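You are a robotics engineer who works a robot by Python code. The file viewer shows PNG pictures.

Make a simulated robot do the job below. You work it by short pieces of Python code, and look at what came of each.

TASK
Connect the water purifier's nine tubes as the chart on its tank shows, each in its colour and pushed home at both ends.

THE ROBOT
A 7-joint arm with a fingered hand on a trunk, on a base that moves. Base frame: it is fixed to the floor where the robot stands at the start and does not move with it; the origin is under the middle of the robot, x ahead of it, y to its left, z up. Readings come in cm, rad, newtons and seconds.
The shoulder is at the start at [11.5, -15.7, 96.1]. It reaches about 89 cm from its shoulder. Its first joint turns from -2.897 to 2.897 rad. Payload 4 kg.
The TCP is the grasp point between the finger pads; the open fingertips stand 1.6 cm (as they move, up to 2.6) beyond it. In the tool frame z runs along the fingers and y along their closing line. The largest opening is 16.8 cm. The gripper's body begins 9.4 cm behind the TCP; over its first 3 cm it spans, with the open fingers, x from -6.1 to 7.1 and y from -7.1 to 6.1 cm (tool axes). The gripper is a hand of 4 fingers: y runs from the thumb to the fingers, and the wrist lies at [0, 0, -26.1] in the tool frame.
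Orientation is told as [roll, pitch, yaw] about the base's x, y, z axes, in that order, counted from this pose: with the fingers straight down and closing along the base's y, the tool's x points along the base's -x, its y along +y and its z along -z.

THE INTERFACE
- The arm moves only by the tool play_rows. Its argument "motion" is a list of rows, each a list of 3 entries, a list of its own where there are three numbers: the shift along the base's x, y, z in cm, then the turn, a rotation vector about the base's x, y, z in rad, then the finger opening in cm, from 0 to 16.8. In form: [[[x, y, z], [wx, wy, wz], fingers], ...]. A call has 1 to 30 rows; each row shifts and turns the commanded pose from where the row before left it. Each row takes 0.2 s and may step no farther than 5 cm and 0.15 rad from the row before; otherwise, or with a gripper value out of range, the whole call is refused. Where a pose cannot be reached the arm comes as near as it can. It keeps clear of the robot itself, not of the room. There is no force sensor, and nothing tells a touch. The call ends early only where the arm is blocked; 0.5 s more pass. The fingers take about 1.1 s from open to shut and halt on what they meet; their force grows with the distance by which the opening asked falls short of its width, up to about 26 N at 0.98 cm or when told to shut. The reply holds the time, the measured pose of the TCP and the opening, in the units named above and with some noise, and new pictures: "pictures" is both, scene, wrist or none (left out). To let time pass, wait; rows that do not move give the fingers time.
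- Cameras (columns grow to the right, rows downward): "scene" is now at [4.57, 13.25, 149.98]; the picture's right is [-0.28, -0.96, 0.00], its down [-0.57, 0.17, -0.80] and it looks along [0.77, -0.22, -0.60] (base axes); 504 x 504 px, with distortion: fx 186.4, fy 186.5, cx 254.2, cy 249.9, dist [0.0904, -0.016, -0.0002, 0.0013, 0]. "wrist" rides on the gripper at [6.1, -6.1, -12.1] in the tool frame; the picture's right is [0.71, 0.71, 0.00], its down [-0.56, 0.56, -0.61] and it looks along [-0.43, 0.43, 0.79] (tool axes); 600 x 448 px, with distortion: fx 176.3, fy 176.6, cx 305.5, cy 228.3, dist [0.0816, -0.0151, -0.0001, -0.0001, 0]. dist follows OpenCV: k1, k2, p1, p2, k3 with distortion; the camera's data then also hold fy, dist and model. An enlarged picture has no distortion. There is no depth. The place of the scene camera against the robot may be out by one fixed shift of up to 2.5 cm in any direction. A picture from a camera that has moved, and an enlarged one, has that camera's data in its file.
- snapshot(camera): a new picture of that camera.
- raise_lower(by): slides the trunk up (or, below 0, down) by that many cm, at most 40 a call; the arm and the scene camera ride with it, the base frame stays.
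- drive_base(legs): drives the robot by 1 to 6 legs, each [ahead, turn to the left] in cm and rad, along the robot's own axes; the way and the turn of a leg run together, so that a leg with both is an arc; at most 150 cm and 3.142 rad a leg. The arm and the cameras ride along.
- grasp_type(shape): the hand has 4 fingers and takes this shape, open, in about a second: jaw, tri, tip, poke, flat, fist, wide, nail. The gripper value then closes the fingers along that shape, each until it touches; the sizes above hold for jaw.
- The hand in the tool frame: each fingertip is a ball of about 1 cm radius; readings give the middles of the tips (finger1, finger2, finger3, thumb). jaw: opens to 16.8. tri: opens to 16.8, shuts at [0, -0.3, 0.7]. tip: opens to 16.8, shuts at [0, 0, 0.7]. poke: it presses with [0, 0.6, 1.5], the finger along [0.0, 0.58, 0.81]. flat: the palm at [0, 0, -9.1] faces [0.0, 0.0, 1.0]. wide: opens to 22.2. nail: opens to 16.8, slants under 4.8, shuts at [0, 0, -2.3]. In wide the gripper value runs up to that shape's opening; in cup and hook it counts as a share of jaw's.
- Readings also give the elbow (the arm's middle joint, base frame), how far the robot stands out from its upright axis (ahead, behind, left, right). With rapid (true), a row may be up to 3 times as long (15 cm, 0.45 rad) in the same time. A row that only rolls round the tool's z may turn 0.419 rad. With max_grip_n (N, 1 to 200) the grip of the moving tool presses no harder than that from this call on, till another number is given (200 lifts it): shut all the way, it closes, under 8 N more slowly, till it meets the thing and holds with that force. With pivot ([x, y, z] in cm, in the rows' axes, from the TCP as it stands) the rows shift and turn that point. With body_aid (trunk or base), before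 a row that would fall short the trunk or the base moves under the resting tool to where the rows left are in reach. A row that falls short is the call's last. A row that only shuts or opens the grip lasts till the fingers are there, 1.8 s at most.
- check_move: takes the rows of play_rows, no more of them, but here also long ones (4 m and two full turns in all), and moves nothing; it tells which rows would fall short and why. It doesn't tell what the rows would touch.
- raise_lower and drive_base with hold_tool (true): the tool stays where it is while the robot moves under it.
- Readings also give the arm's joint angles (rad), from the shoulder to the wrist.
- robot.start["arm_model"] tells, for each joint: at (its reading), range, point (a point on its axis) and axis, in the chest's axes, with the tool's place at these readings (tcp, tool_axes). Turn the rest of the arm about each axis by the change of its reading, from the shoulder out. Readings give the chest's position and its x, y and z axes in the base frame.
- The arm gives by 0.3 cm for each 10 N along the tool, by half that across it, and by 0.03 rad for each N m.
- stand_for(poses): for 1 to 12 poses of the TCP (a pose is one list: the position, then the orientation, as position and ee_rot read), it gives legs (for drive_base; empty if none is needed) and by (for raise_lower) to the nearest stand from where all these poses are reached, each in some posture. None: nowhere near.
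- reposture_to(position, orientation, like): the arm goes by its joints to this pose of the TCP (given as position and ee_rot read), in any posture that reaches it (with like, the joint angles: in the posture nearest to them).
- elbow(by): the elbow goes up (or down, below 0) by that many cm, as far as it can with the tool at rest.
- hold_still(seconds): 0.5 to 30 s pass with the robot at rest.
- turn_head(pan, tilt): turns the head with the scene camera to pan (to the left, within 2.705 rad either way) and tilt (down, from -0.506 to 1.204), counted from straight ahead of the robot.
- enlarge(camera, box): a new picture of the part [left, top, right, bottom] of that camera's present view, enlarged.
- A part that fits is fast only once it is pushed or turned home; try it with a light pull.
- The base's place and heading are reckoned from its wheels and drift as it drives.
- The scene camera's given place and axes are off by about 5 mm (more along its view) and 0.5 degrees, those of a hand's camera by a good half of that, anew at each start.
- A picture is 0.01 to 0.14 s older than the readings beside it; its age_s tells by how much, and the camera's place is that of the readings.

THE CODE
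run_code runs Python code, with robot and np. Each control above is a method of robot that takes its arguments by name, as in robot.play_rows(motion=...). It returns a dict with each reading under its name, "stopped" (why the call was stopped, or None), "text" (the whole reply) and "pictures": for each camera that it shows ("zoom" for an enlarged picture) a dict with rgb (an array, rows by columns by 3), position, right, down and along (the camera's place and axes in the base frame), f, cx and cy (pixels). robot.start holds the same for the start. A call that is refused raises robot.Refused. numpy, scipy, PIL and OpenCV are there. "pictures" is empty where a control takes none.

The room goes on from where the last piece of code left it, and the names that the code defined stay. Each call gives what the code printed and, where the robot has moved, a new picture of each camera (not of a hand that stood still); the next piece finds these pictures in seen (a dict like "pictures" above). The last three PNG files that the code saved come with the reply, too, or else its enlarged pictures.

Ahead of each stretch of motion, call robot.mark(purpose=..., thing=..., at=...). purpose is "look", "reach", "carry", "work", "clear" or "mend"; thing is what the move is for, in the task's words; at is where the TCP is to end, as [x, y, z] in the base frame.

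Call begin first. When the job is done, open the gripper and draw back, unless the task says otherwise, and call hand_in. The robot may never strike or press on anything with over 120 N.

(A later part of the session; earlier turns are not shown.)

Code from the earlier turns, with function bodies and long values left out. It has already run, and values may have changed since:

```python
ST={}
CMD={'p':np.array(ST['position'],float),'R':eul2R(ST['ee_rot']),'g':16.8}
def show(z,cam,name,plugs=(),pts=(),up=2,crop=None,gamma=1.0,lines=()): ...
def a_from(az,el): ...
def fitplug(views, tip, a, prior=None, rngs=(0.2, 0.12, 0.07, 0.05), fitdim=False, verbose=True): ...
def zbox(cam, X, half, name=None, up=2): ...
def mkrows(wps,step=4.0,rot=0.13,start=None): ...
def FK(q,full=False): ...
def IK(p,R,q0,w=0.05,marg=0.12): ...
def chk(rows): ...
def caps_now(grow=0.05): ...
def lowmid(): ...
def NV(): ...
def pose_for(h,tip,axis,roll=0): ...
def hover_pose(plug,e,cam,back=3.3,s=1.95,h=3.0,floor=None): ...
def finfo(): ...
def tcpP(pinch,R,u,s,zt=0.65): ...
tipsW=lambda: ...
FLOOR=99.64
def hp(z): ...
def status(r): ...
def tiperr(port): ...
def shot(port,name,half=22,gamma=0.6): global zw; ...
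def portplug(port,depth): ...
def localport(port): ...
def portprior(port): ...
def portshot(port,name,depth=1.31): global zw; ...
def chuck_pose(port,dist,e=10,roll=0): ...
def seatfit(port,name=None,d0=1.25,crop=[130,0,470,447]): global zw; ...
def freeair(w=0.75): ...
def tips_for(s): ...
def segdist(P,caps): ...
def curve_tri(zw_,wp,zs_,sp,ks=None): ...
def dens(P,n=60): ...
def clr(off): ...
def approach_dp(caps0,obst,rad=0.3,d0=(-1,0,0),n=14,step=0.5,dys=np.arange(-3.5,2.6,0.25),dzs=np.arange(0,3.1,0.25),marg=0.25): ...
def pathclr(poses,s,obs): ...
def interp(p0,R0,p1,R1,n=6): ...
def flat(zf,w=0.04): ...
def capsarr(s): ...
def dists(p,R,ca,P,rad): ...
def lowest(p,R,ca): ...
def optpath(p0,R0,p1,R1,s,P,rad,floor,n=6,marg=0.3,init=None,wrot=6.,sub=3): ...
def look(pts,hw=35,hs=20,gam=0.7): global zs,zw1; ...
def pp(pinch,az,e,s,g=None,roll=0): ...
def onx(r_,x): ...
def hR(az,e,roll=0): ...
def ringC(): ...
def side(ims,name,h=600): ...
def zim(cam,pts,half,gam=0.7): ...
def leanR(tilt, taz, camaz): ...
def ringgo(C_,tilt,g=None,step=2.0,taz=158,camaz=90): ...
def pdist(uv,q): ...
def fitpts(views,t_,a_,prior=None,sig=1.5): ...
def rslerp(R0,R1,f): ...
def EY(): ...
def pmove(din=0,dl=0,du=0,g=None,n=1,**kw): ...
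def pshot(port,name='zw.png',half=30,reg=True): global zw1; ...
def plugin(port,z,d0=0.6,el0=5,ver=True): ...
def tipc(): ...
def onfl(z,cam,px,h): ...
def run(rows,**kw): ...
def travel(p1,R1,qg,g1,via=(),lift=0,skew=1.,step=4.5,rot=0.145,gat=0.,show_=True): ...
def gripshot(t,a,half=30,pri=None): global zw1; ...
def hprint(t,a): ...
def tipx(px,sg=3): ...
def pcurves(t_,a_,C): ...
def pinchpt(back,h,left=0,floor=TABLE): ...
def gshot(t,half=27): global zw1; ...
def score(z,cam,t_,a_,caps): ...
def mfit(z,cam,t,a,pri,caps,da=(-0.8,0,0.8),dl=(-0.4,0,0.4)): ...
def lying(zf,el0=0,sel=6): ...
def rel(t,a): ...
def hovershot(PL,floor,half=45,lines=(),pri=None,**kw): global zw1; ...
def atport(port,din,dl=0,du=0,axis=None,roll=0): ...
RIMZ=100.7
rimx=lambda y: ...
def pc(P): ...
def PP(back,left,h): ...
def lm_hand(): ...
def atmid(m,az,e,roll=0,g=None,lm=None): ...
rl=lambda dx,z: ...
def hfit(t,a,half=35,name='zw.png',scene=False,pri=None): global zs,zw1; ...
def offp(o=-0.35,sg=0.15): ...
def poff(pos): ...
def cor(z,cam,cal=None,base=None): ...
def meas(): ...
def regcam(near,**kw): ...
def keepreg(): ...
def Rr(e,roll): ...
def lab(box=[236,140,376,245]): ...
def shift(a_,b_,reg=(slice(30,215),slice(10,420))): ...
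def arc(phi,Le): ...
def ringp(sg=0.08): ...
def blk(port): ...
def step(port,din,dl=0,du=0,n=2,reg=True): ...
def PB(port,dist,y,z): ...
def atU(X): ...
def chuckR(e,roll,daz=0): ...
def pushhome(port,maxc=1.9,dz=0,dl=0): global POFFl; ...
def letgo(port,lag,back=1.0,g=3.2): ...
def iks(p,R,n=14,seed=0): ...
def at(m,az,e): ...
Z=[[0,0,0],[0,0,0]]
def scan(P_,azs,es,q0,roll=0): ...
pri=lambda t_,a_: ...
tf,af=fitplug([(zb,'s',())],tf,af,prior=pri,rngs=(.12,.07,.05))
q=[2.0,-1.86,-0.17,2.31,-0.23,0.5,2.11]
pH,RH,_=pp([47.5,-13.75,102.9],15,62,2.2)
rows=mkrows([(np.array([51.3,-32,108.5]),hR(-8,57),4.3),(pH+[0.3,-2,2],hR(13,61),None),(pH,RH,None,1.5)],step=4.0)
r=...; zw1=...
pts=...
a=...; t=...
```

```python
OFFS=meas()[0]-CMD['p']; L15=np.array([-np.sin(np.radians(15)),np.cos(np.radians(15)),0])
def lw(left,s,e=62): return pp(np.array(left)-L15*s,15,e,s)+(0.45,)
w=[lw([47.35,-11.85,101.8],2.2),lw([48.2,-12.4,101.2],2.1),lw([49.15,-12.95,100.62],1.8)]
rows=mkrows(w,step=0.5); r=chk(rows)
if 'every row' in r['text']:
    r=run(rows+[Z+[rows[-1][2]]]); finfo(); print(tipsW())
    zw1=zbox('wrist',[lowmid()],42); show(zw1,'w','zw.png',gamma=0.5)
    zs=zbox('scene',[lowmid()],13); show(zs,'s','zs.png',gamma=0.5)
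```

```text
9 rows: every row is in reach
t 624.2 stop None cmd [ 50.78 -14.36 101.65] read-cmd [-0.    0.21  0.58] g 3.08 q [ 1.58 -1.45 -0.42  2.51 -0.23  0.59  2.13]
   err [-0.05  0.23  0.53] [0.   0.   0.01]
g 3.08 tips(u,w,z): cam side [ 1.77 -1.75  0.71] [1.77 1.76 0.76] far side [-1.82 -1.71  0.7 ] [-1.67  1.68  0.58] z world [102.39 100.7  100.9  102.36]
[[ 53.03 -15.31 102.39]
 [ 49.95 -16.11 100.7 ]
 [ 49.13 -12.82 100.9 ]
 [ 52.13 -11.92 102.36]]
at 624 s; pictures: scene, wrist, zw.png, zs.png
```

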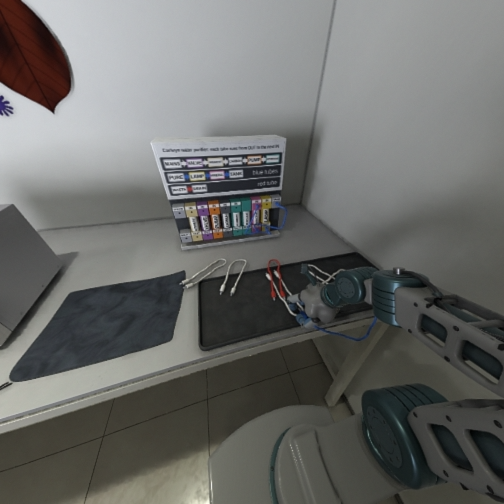

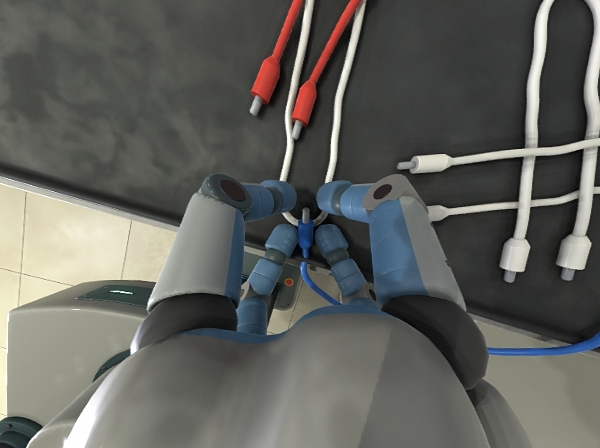

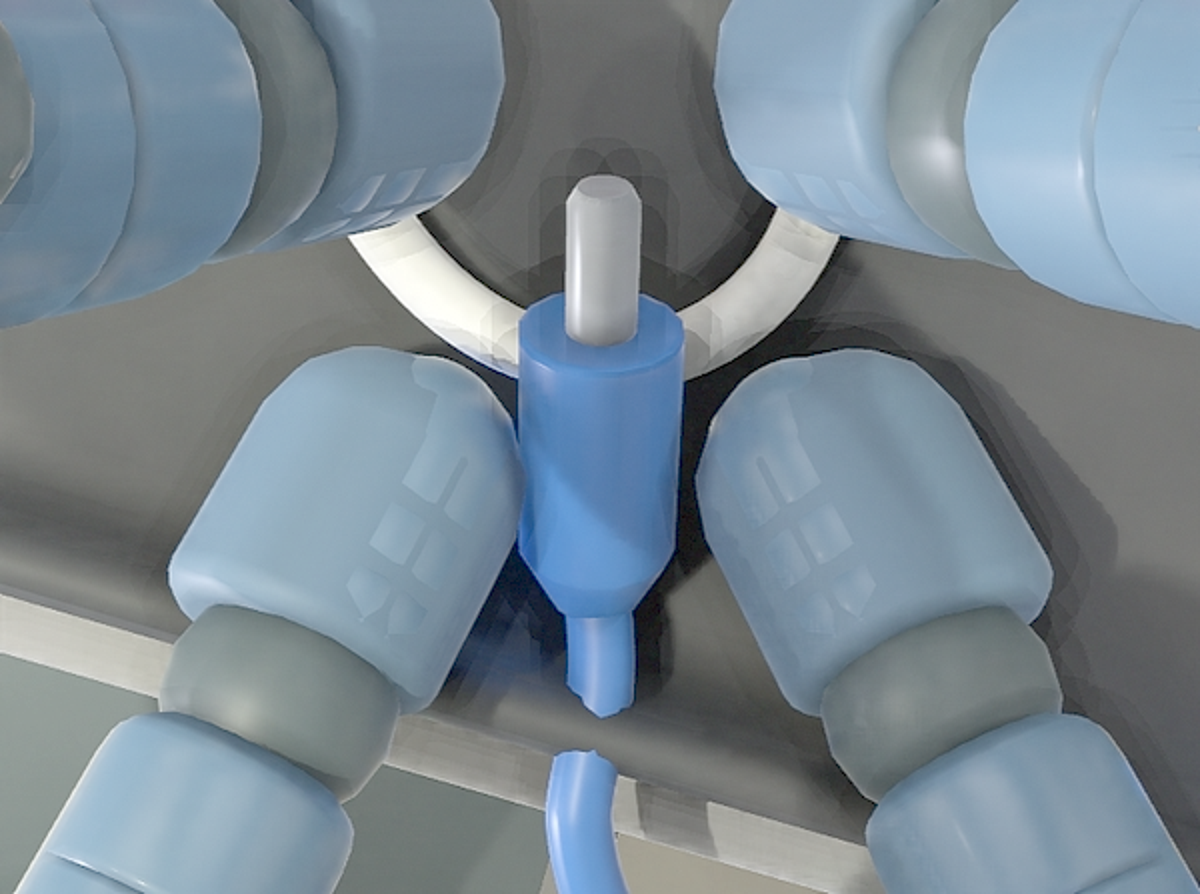

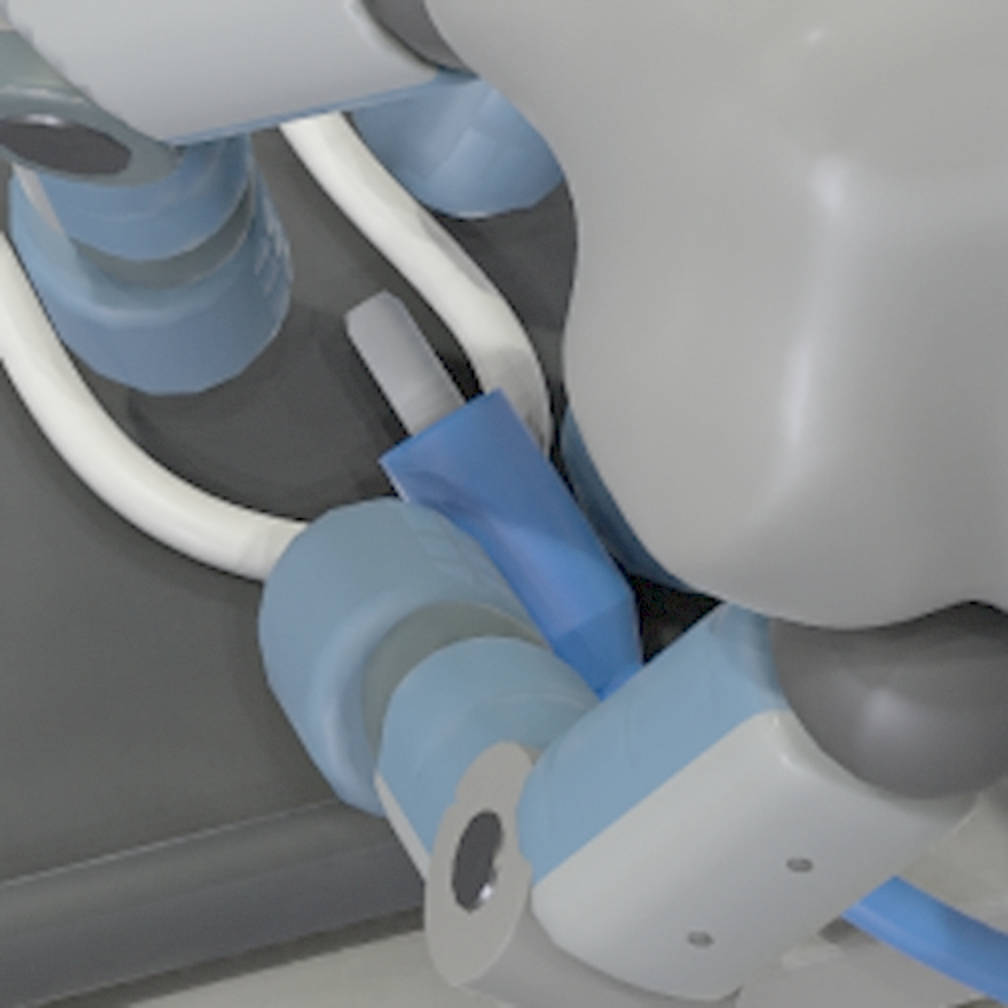

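```python
a0=a_from(np.radians(15),np.radians(18)); t0=np.array([48.3,-14.8,100.2])+a0*4.11
t,a=fitplug([(zw1,'w',caps_now(0.05))],t0,a0,prior=lambda t_,a_:[((t_-a_*3.51)[2]-0.7*np.sqrt(1-a_[2]**2)-FLOOR)/0.1],rngs=(.3,.2,.1,.06))
h=hprint(t,a); PL=(t,a); print('tail',t-a*4.11)
show(zw1,'w','zw.png',[(t,a)],gamma=0.5)
print('loop',onfl(zw1,'w',[(385,225),(500,325),(700,332),(810,225)],FLOOR+0.3).round(2).tolist())
print('rim top',onfl(zw1,'w',[(0,560),(450,700),(600,738),(850,810)],100.8).round(2).tolist())
```

```text
fit tip [ 51.95 -13.83 100.97] az,el [13.4 12.5] n [60] med 0.76 sd [0.01 0.01 0.07] [0.17 0.49] {}
back 2.47 left -0.06 up 0.37 tip uwz [ 0.53 -0.04  1.66] theta 74.5 lat -1.8
tail [ 48.05 -14.76 100.08]
loop [[50.87, -12.05, 99.94], [50.28, -13.27, 99.94], [50.7, -15.03, 99.94], [51.88, -15.71, 99.94]]
rim top [[47.23, -9.6, 100.8], [47.05, -13.72, 100.8], [47.06, -15.1, 100.8], [47.01, -17.43, 100.8]]
at 624 s; pictures: zw.png
```

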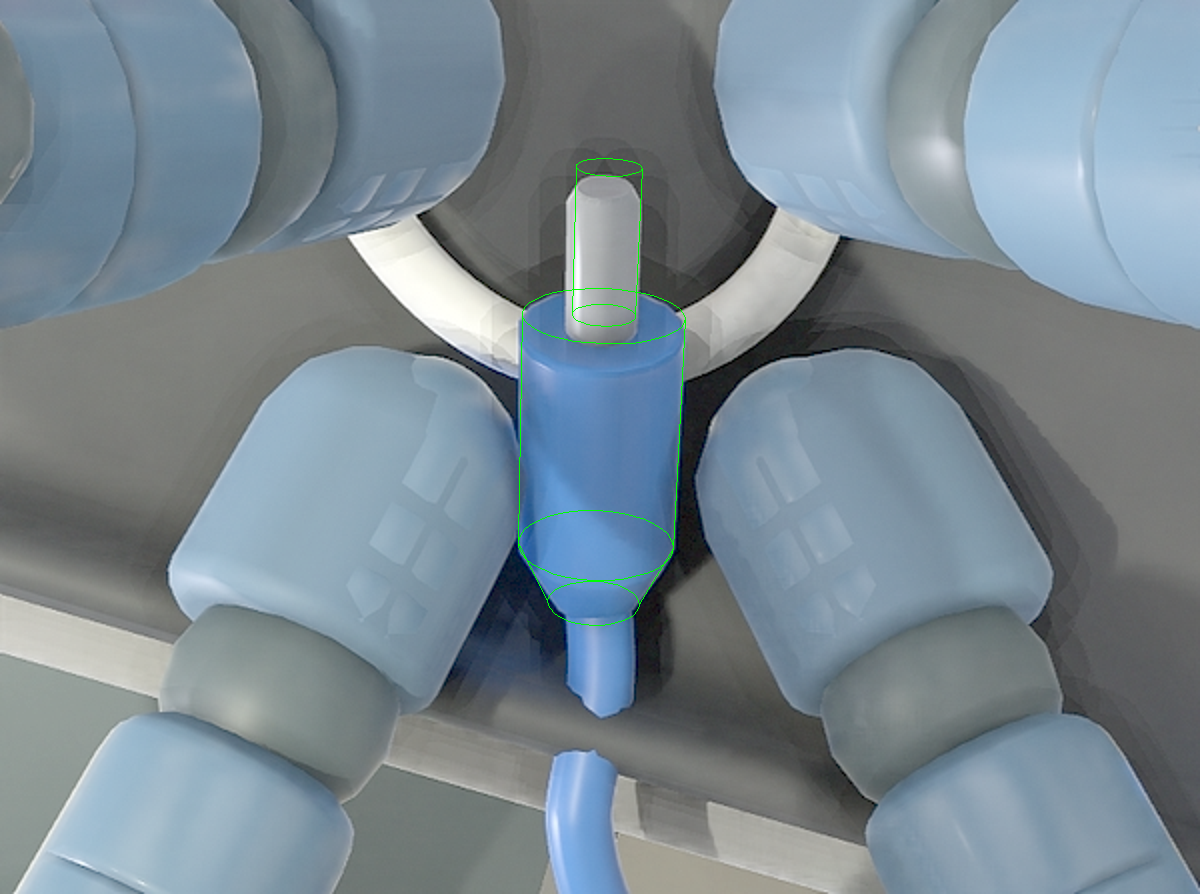

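```python
A15=a_from(np.radians(15),0)
d=A15*0.3+L15*0.04+[0,0,-0.3]
r=run([[(d/2).tolist(),[0,0,0],3.1]]*2+[Z+[2.6],Z+[2.6]],max_grip_n=8,quiet=True); finfo()
r=run([Z+[1.1],Z+[1.1]],max_grip_n=10); finfo(); print(tipsW())
zw1=zbox('wrist',[lowmid()],36); show(zw1,'w','zw.png',gamma=0.5)
zs=zbox('scene',[lowmid()],13); show(zs,'s','zs.png',gamma=0.5)
```

```text
g 2.61 tips(u,w,z): cam side [ 1.65 -1.78  0.81] [1.53 1.54 0.56] far side [-1.55 -1.56  0.63] [-1.49  1.53  0.6 ] z world [101.99 100.64 100.7  102.16]
t 627.5 stop None cmd [ 51.06 -14.24 101.35] read-cmd [-0.2   0.11  0.4 ] g 1.91 q [ 1.62 -1.5  -0.37  2.48 -0.22  0.56  2.13]
   err [-0.19  0.18  0.5 ] [0.   0.   0.01]
g 1.91 tips(u,w,z): cam side [ 0.91 -0.93  0.37] [0.83 0.79 0.34] far side [-1.45 -1.46  0.56] [-1.41  1.48  0.54] z world [101.95 100.67 100.72 101.94]
[[ 52.06 -14.7  101.95]
 [ 50.27 -15.74 100.67]
 [ 49.53 -12.89 100.72]
 [ 51.53 -13.06 101.94]]
at 627 s; pictures: scene, wrist, zw.png, zs.png
```

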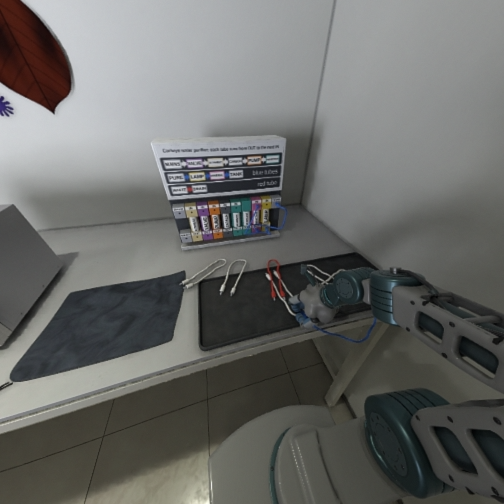

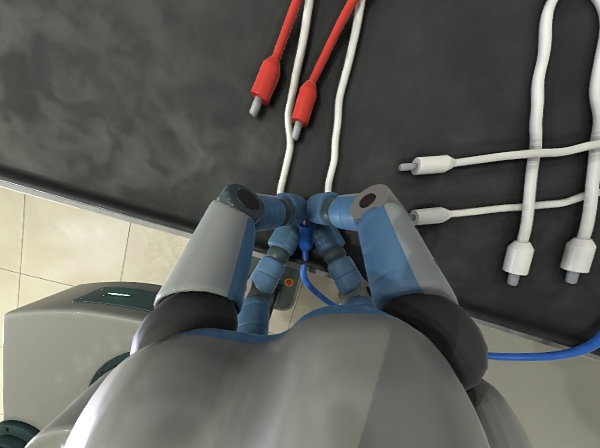

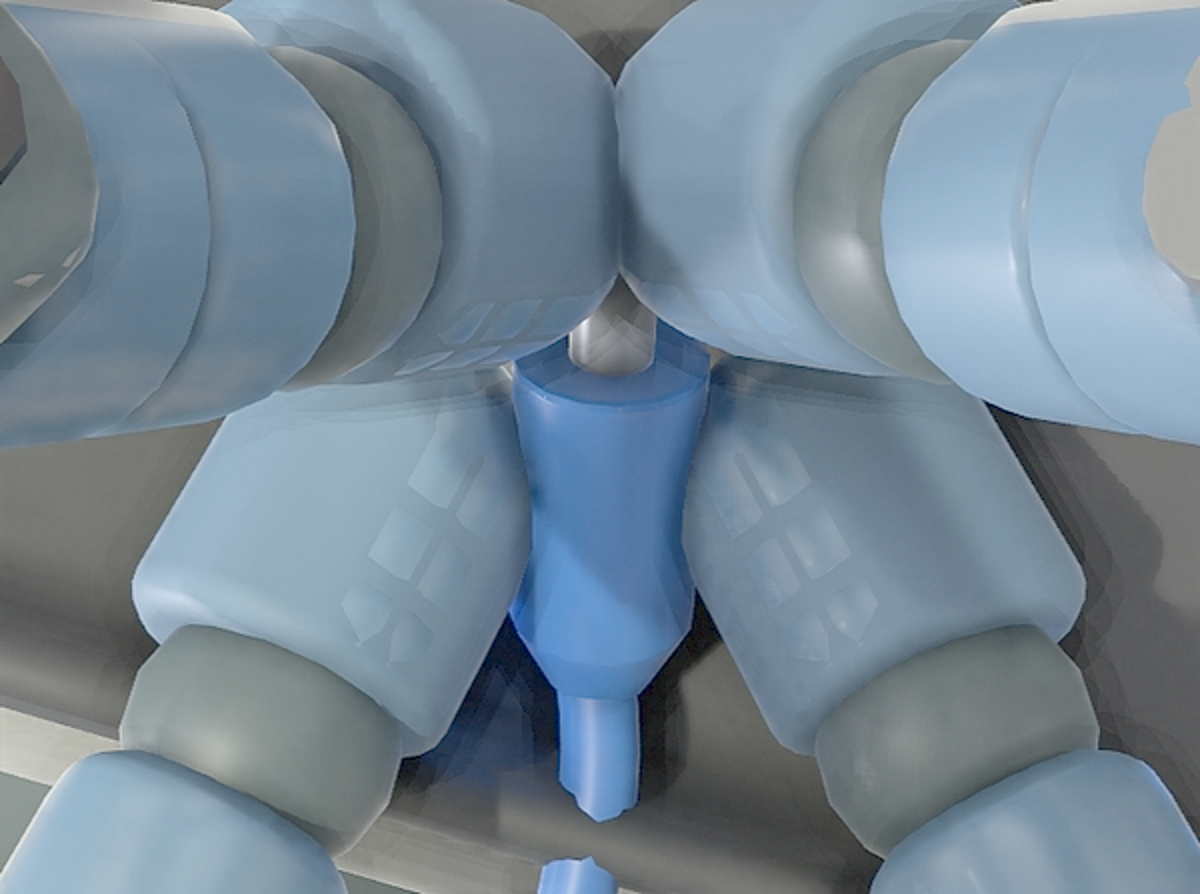

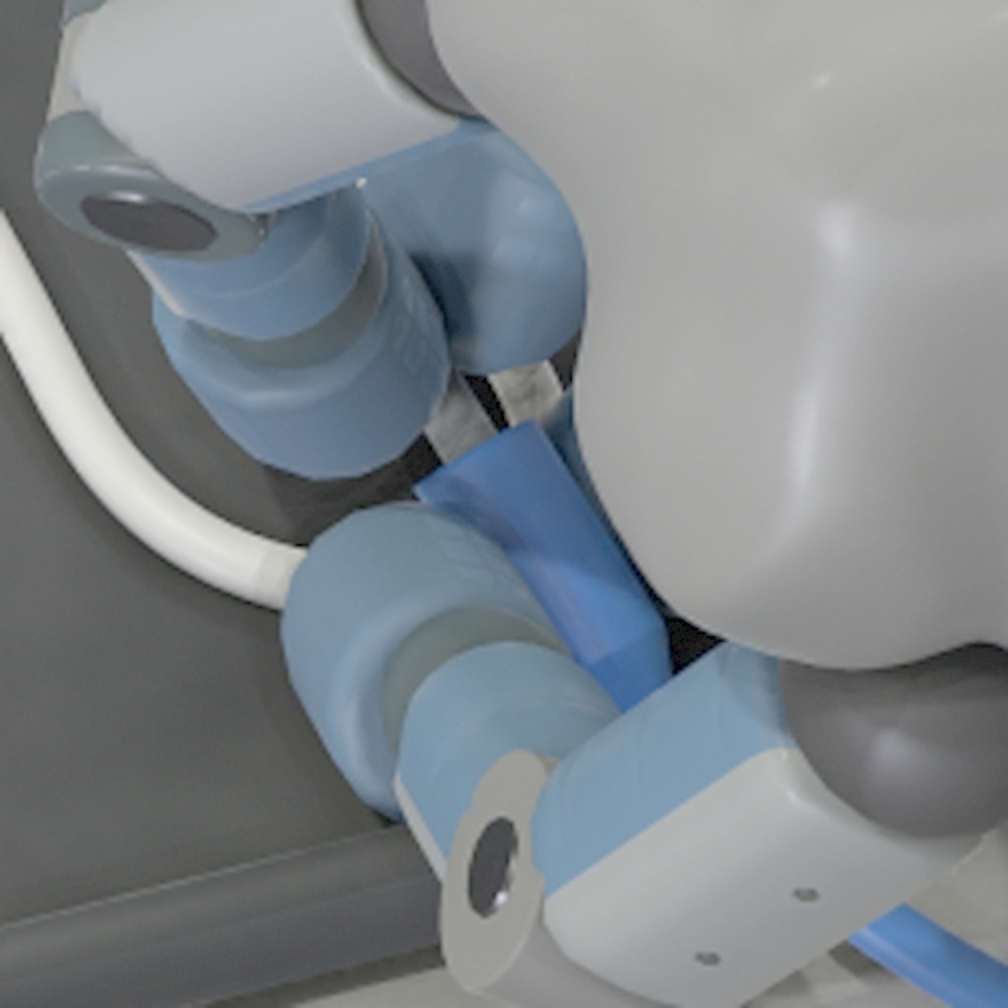

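```python
d=-A15*0.5+[0,0,0.9]
r=run([[(d/4).tolist(),[0,0,0],1.1]]*4+[Z+[1.1]],max_grip_n=10); finfo(); print(tipsW())
zw1=zbox('wrist',[lowmid()-A15*1.2],42); show(zw1,'w','zw.png',gamma=0.5)
zs=zbox('scene',[lowmid()],13); show(zs,'s','zs.png',gamma=0.5)
```

```text
t 628.6 stop None cmd [ 50.58 -14.37 102.25] read-cmd [-0.07  0.1   0.4 ] g 1.82 q [ 1.71 -1.59 -0.34  2.43 -0.22  0.58  2.13]
   err [-0.15  0.26  0.45] [ 0. -0.  0.]
g 1.82 tips(u,w,z): cam side [ 0.42 -0.5   0.21] [0.64 0.6  0.25] far side [-1.39 -1.36  0.59] [-1.41  1.48  0.54] z world [102.71 101.52 101.57 102.79]
[[ 51.01 -14.47 102.71]
 [ 49.87 -15.67 101.52]
 [ 49.09 -12.94 101.57]
 [ 50.93 -13.35 102.79]]
at 629 s; pictures: scene, wrist, zw.png, zs.png
```

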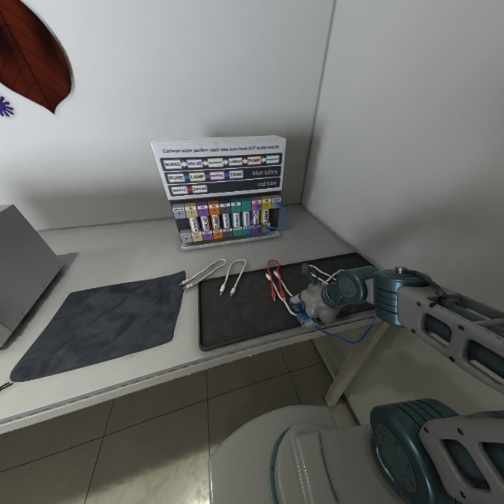

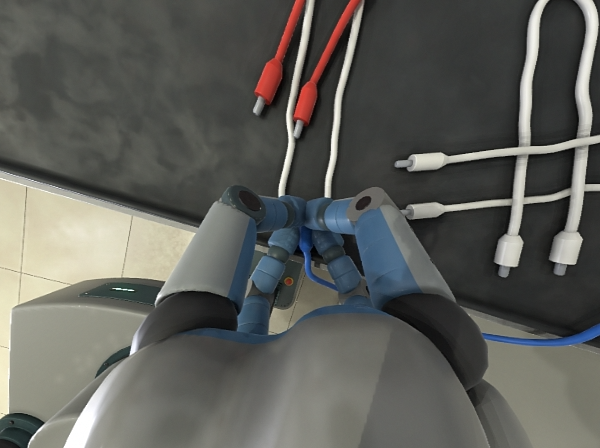

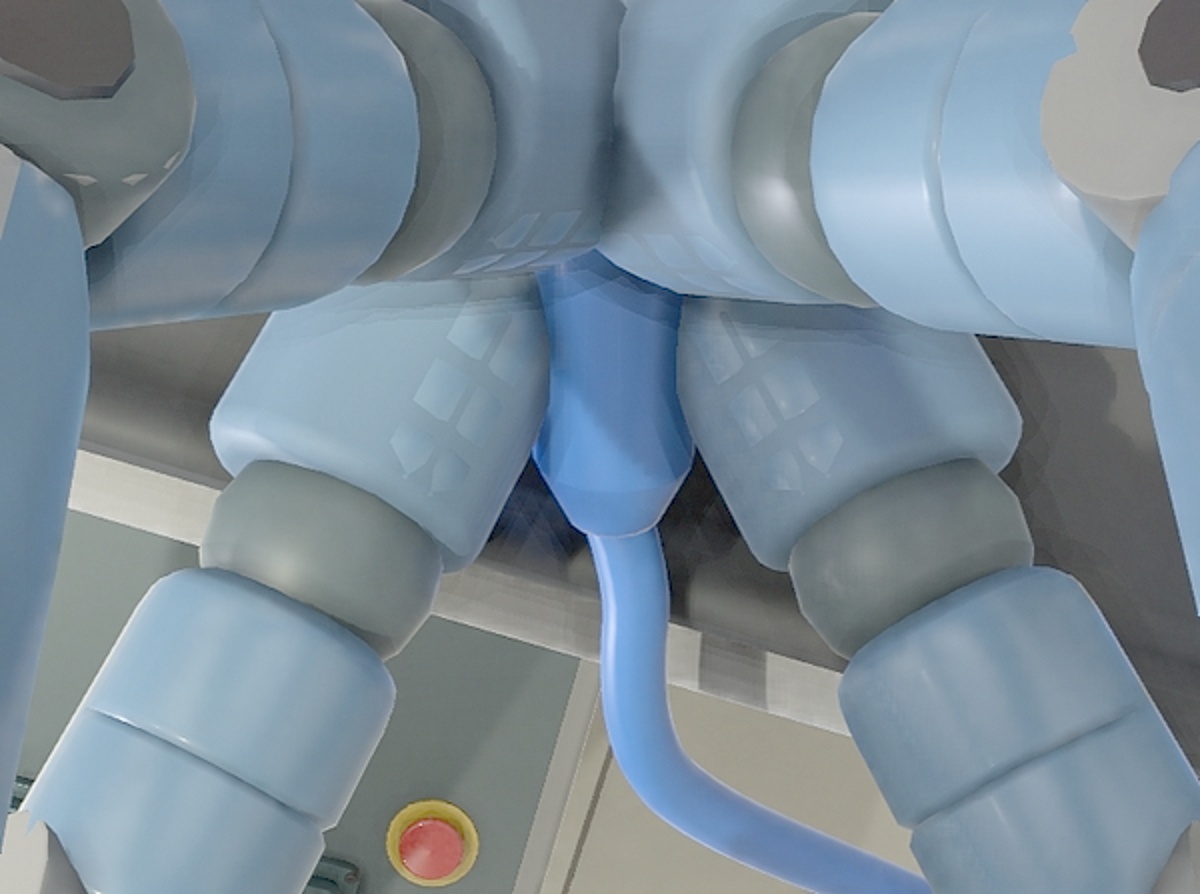

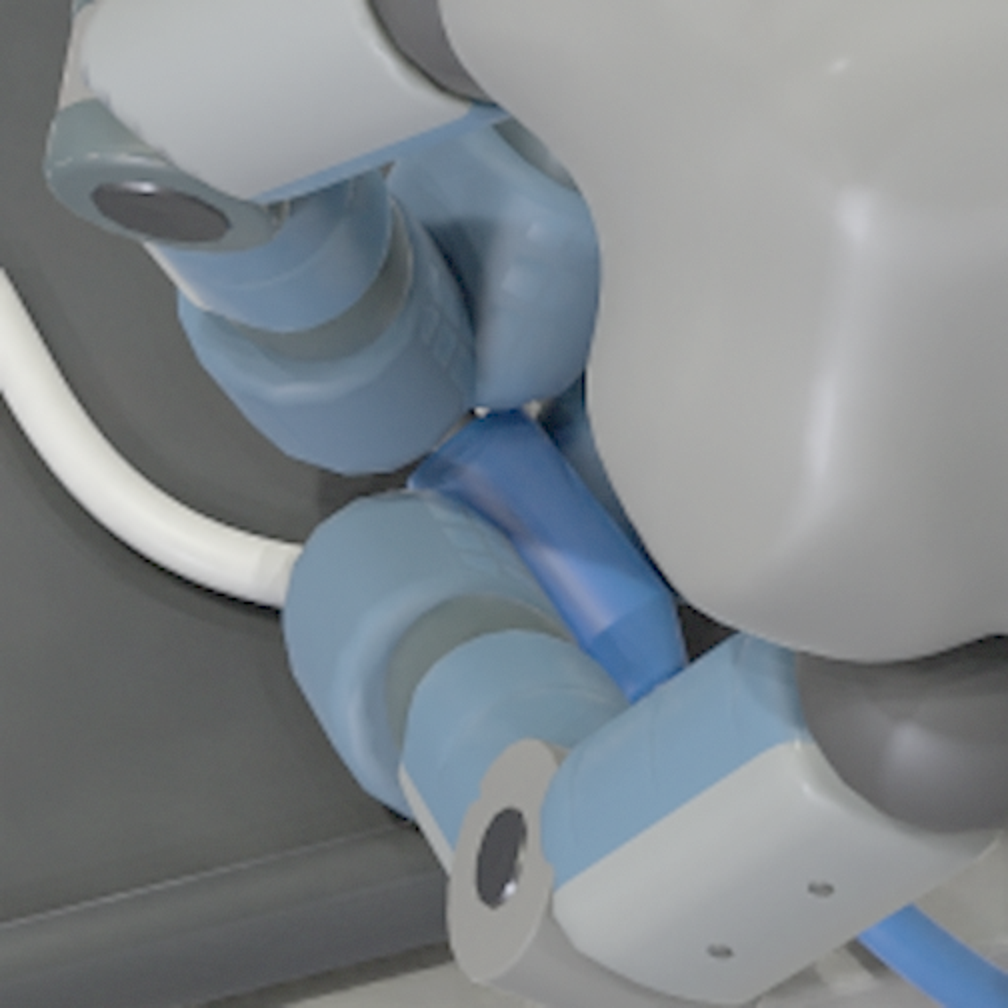

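```python
for y in (-28,-34,-40):
    for az in (-70,-82,-91):
        o=[]
        for e in (62,36):
            p_,R_,_=pp([rimx(y),y,101.0],az,e,1.5)
            q,er=IK(p_+OFFS,R_,[0.6,-0.2,0.0,1.6,0.3,-0.6,2.6]); o.append(q.round(2).tolist() if er<0.1 else 'x%.1f'%er)
        print(y,az,o)
```

```text
-28 -70 [[-0.12, 0.55, 0.34, 1.68, 0.45, 0.71, 2.78], [-0.8, 1.21, 0.54, 1.67, 0.63, 0.14, 2.81]]
-28 -82 [[-0.4, 0.86, 0.55, 1.36, 0.61, 0.83, 2.79], [-0.96, 1.3, 0.81, 1.22, 0.88, 0.37, 2.79]]
-28 -91 [[-0.45, 0.88, 0.69, 1.15, 0.81, 0.93, 2.77], [-0.85, 1.14, 0.92, 1.03, 1.08, 0.48, 2.77]]
-34 -70 [[0.19, 0.27, 0.36, 1.66, 0.44, 0.71, 2.76], [-0.47, 0.96, 0.47, 1.79, 0.57, 0.07, 2.79]]
-34 -82 [[-0.11, 0.61, 0.53, 1.4, 0.58, 0.81, 2.78], [-0.72, 1.16, 0.74, 1.33, 0.78, 0.3, 2.79]]
-34 -91 [[-0.19, 0.67, 0.66, 1.19, 0.75, 0.91, 2.77], [-0.68, 1.06, 0.88, 1.1, 0.98, 0.44, 2.78]]
-40 -70 [[0.51, -0.05, 0.43, 1.55, 0.45, 0.74, 2.74], [-0.15, 0.69, 0.44, 1.84, 0.53, 0.04, 2.77]]
-40 -82 [[0.22, 0.29, 0.55, 1.37, 0.58, 0.82, 2.76], [-0.44, 0.96, 0.69, 1.42, 0.72, 0.25, 2.79]]
-40 -91 [[0.14, 0.36, 0.66, 1.19, 0.74, 0.91, 2.76], [-0.45, 0.92, 0.85, 1.16, 0.91, 0.4, 2.78]]
at 629 s; pictures: none, as the robot has not moved
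```

```python
OFFS=np.array([-0.05,0.2,0.42])
w=[atmid([50.2,-14.8,103.2],12,61)+(0.9,),atmid([54,-19,105.3],-8,60),atmid([63,-28,105.8],-45,58),atmid([71.5,-34,103.8],-78,58),atmid([rimx(-35),-35,102.3],-84,58)+(1.2,)]
rows=mkrows(w,step=2.6,rot=0.12); r=chk(rows)
if 'every row' in r['text']:
    robot.mark(purpose='carry',thing='blue tube',at=w[-1][0].tolist())
    r=run(rows+[Z+[1.1]],max_grip_n=10); finfo(); print(lowmid())
    rim=[[[rimx(y)+d,y,RIMZ] for y in (-45,-25)] for d in (-0.25,0.25)]
    zw1=zbox('wrist',[lowmid()],55); show(zw1,'w','zw.png',gamma=0.5,lines=rim)
    zs=zbox('scene',[lowmid(),[50,-45,100],[50,-25,100]],14); show(zs,'s','zs.png',gamma=0.6)
```

```text
20 rows: every row is in reach
t 633.2 stop None cmd [ 73.91 -36.09 103.1 ] read-cmd [-0.12  0.09  0.4 ] g 1.82 q [ 0.96 -0.92  0.62  1.25  1.01  0.9   2.85]
   err [-0.05  0.01  0.29] [-0. -0.  0.]
g 1.82 tips(u,w,z): cam side [ 0.48 -0.47  0.05] [0.69 0.67 0.25] far side [-1.39 -1.36  0.59] [-1.41  1.48  0.54] z world [103.6  102.15 102.18 103.54]
[ 73.83 -35.2  102.16]
at 633 s; pictures: scene, wrist, zw.png, zs.png
```

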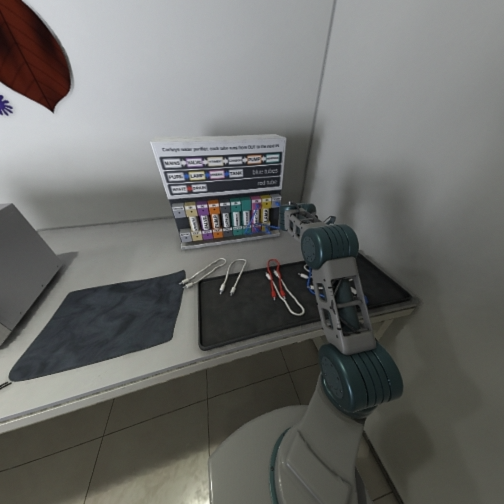

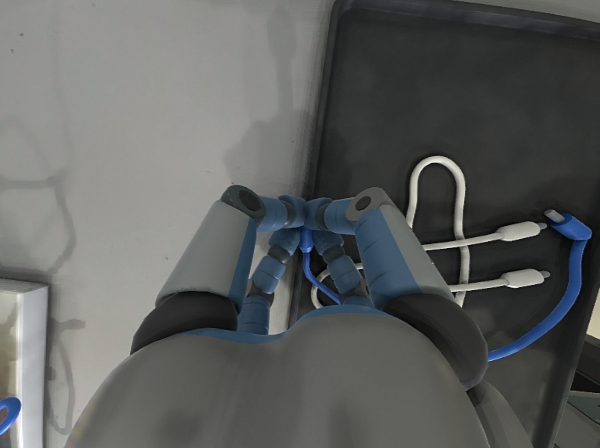

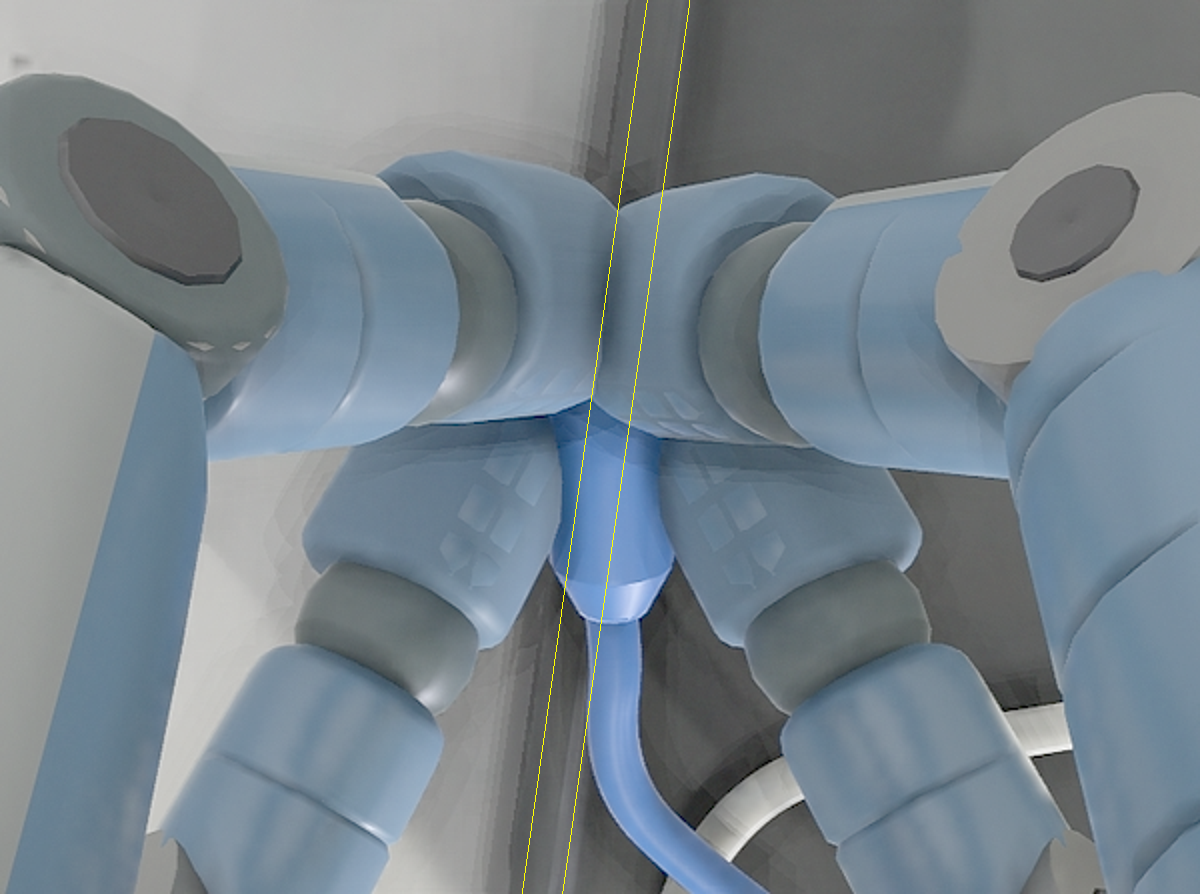

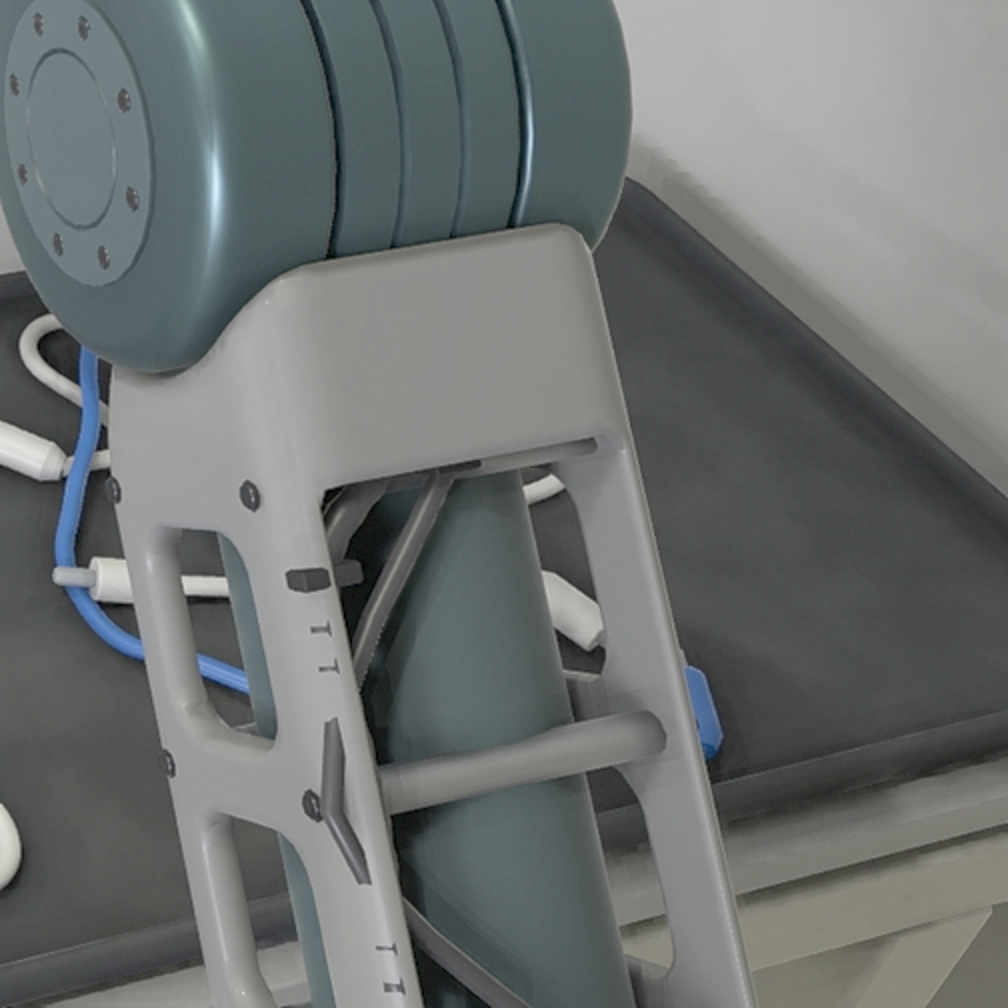

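```python
OFFS=meas()[0]-CMD['p']; m0=lowmid()
m1=np.array([m0[0]+0.25,m0[1],101.42])
w=[atmid(m1+[0,0,0.3],-87,57)+(0.3,),atmid(m1,-88,55)+(0.3,),atmid(m1,-88,38)]
rows=mkrows(w,step=1,rot=0.07); r=chk(rows)
if 'every row' in r['text']:
    r=run(rows+[Z+[1.1]],max_grip_n=10); finfo(); print(lowmid())
    zw1=zbox('wrist',[lowmid()],45); show(zw1,'w','zw.png',gamma=0.5,lines=rim)
```

```text
8 rows: every row is in reach
t 635.3 stop None cmd [ 74.08 -35.62 102.58] read-cmd [0.05 0.11 0.62] g 1.81 q [ 0.88 -1.    0.73  1.36  1.26  0.61  2.99]
   err [-0.03  0.1   0.54] [0.01 0.   0.01]
g 1.81 tips(u,w,z): cam side [ 0.48 -0.47  0.05] [0.69 0.67 0.25] far side [-1.29 -1.29  0.58] [-1.41  1.48  0.54] z world [103.47 101.75 101.68 103.51]
[ 74.13 -35.11 101.71]
at 636 s; pictures: scene, wrist, zw.png
```

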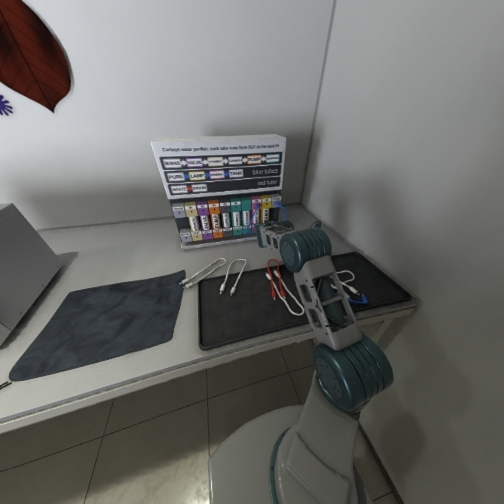

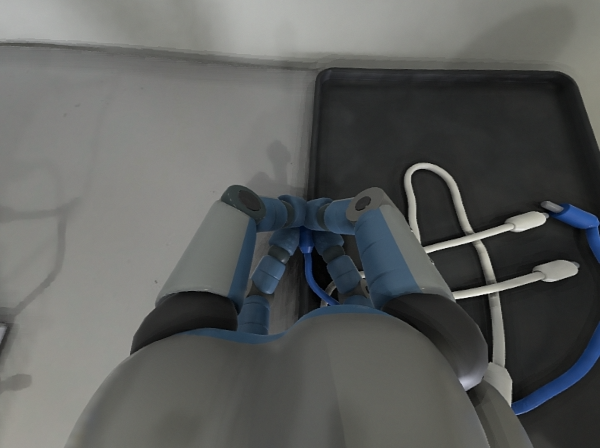

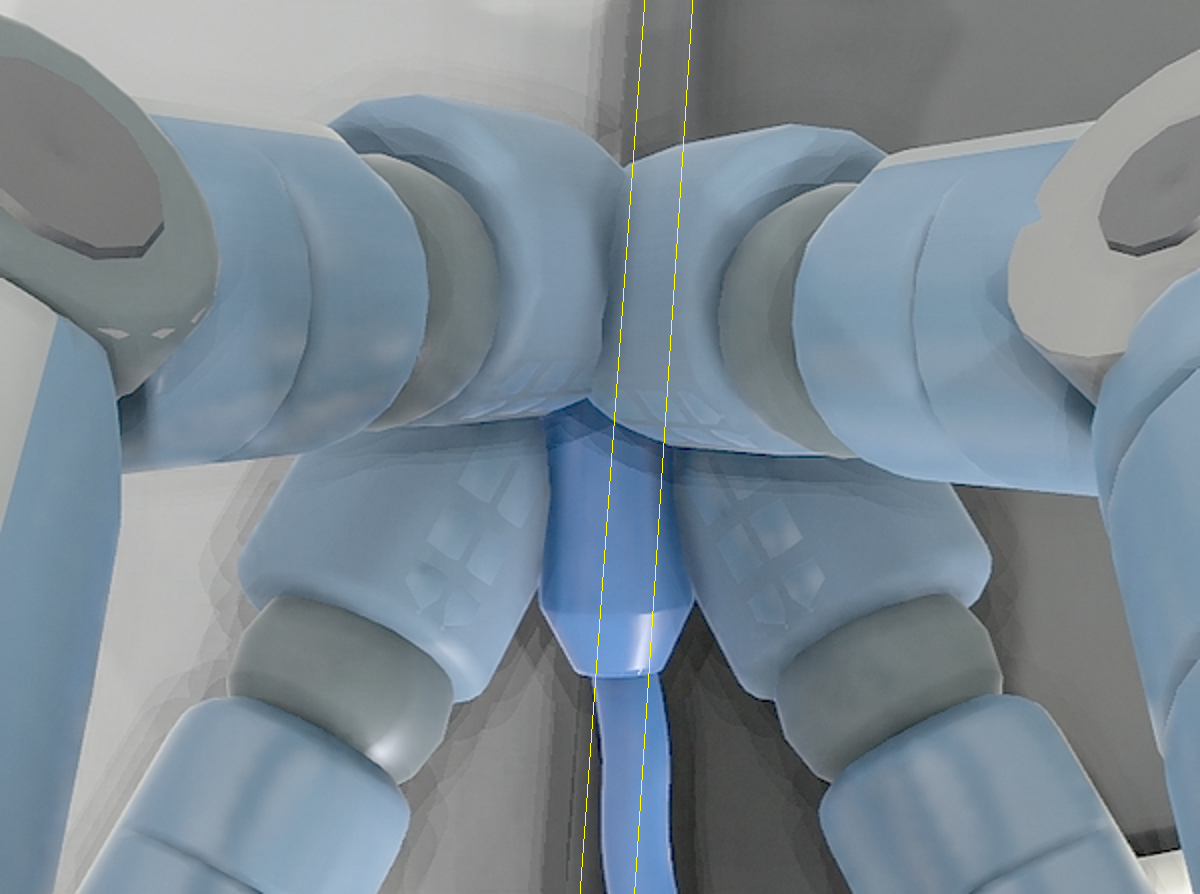

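```python
r=run([[[0,0,-0.2],[0,0,0],1.1]],max_grip_n=10,quiet=True)
r=run([Z+[2.5]],max_grip_n=2,quiet=True); finfo()
r=run([[[0,0,-0.2],[0,0,0],2.5],[[0,0,-0.2],[0,0,0],2.5],Z+[2.5]],max_grip_n=2)
finfo(); print(lowmid())
zw1=zbox('wrist',[lowmid()],38)
a0=a_from(np.radians(-86),0); t,a=mfit(zw1,'w',lowmid()+a0*2.5+[0,0,0.5],a0,flat(RIMZ,0.15),caps_now(0.0),da=(-0.4,0,0.4),dl=(-0.2,0,0.2))
hprint(t,a); show(zw1,'w','zw.png',[(t,a)],gamma=0.5)
```

```text
g 2.5 tips(u,w,z): cam side [ 1.5  -1.5   0.63] [1.59 1.51 0.73] far side [-1.59 -1.69  0.72] [-1.61  1.61  0.68] z world [103.67 101.19 101.2  103.68]
t 640.4 stop None cmd [ 74.08 -35.62 101.98] read-cmd [0.04 0.1  0.6 ] g 2.48 q [ 0.89 -1.02  0.73  1.37  1.25  0.6   3.01]
   err [-0.07  0.15  0.48] [0.   0.   0.01]
g 2.48 tips(u,w,z): cam side [ 1.52 -1.58  0.55] [1.59 1.51 0.73] far side [-1.6  -1.47  0.72] [-1.61  1.61  0.68] z world [103.32 100.76 100.77 103.25]
[ 74.06 -35.03 100.76]
fit tip [ 74.57 -36.43 102.81] az,el [-74.6 -22.7] n [51] med 1.53 sd [0.01 0.02 0.06] [0.19 0.65] {}
score 31.4
back 0.58 left -0.12 up -2.46 tip uwz [0.88 0.52 0.55] theta 15.0 lat 12.0
at 640 s; pictures: scene, wrist, zw.png
```

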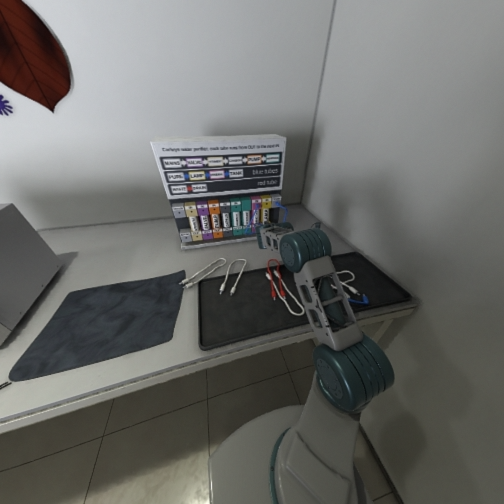

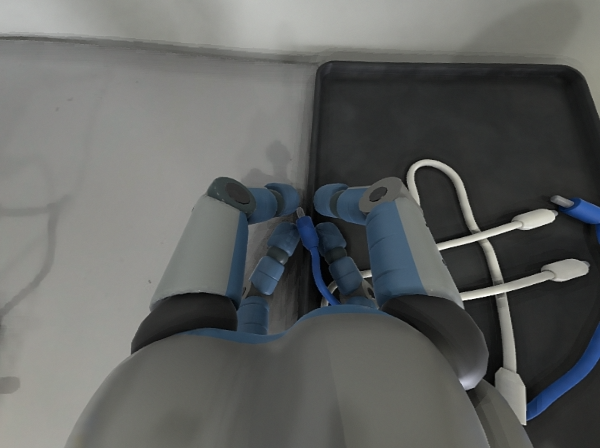

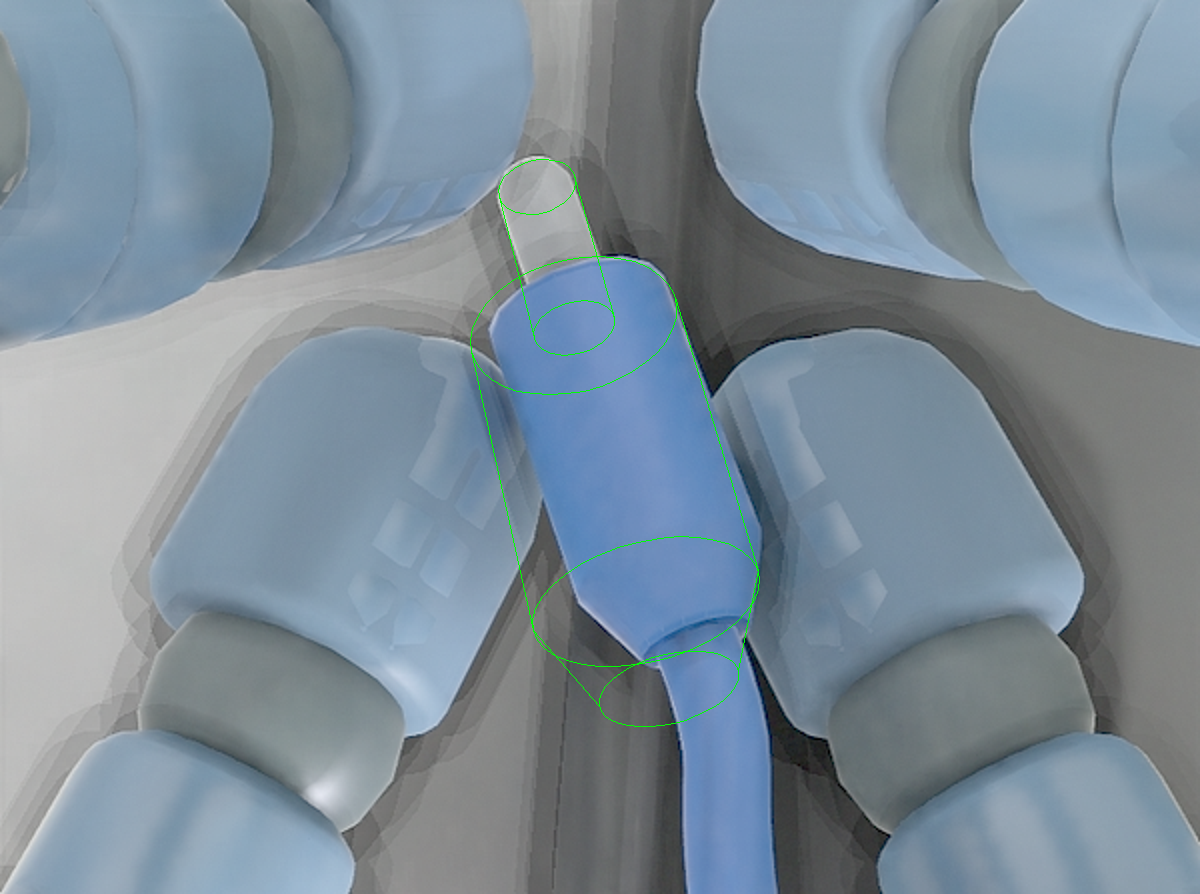

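```python
pts=[('side',(510,390)),('side',(565,565)),('side',(690,340)),('side',(745,485)),('pin',(512,245)),('pin',(587,220)),('tip',(533,156)),('front',(575,266)),('end',(690,626)),('cone',(610,634)),('cone',(755,590))]
a0=a_from(np.radians(-68),np.radians(-5))
t,a=fitpts([(zw1,'w',pts)],lowmid()+a0*2.4+[0,0,0.5],a0,prior=lambda t_,a_:[((t_-a_*2.3)[2]-101.45)/0.15],sig=2)
hprint(t,a); show(zw1,'w','zw.png',[(t,a)],gamma=0.5)
```

```text
fit [ 74.72 -37.16 101.18] [-69.5 -11. ] res [-1.1  0.4 -0.8 -0.8  2.6 -1.4  0.2 -0.3  0.2  0.4  0.7  1.1] sd [0.01 0.03 0.06] [0.28 0.82]
back 2.11 left 0.12 up -0.84 tip uwz [0.06 0.65 2.14] theta 26.6 lat 17.5
at 640 s; pictures: zw.png
```

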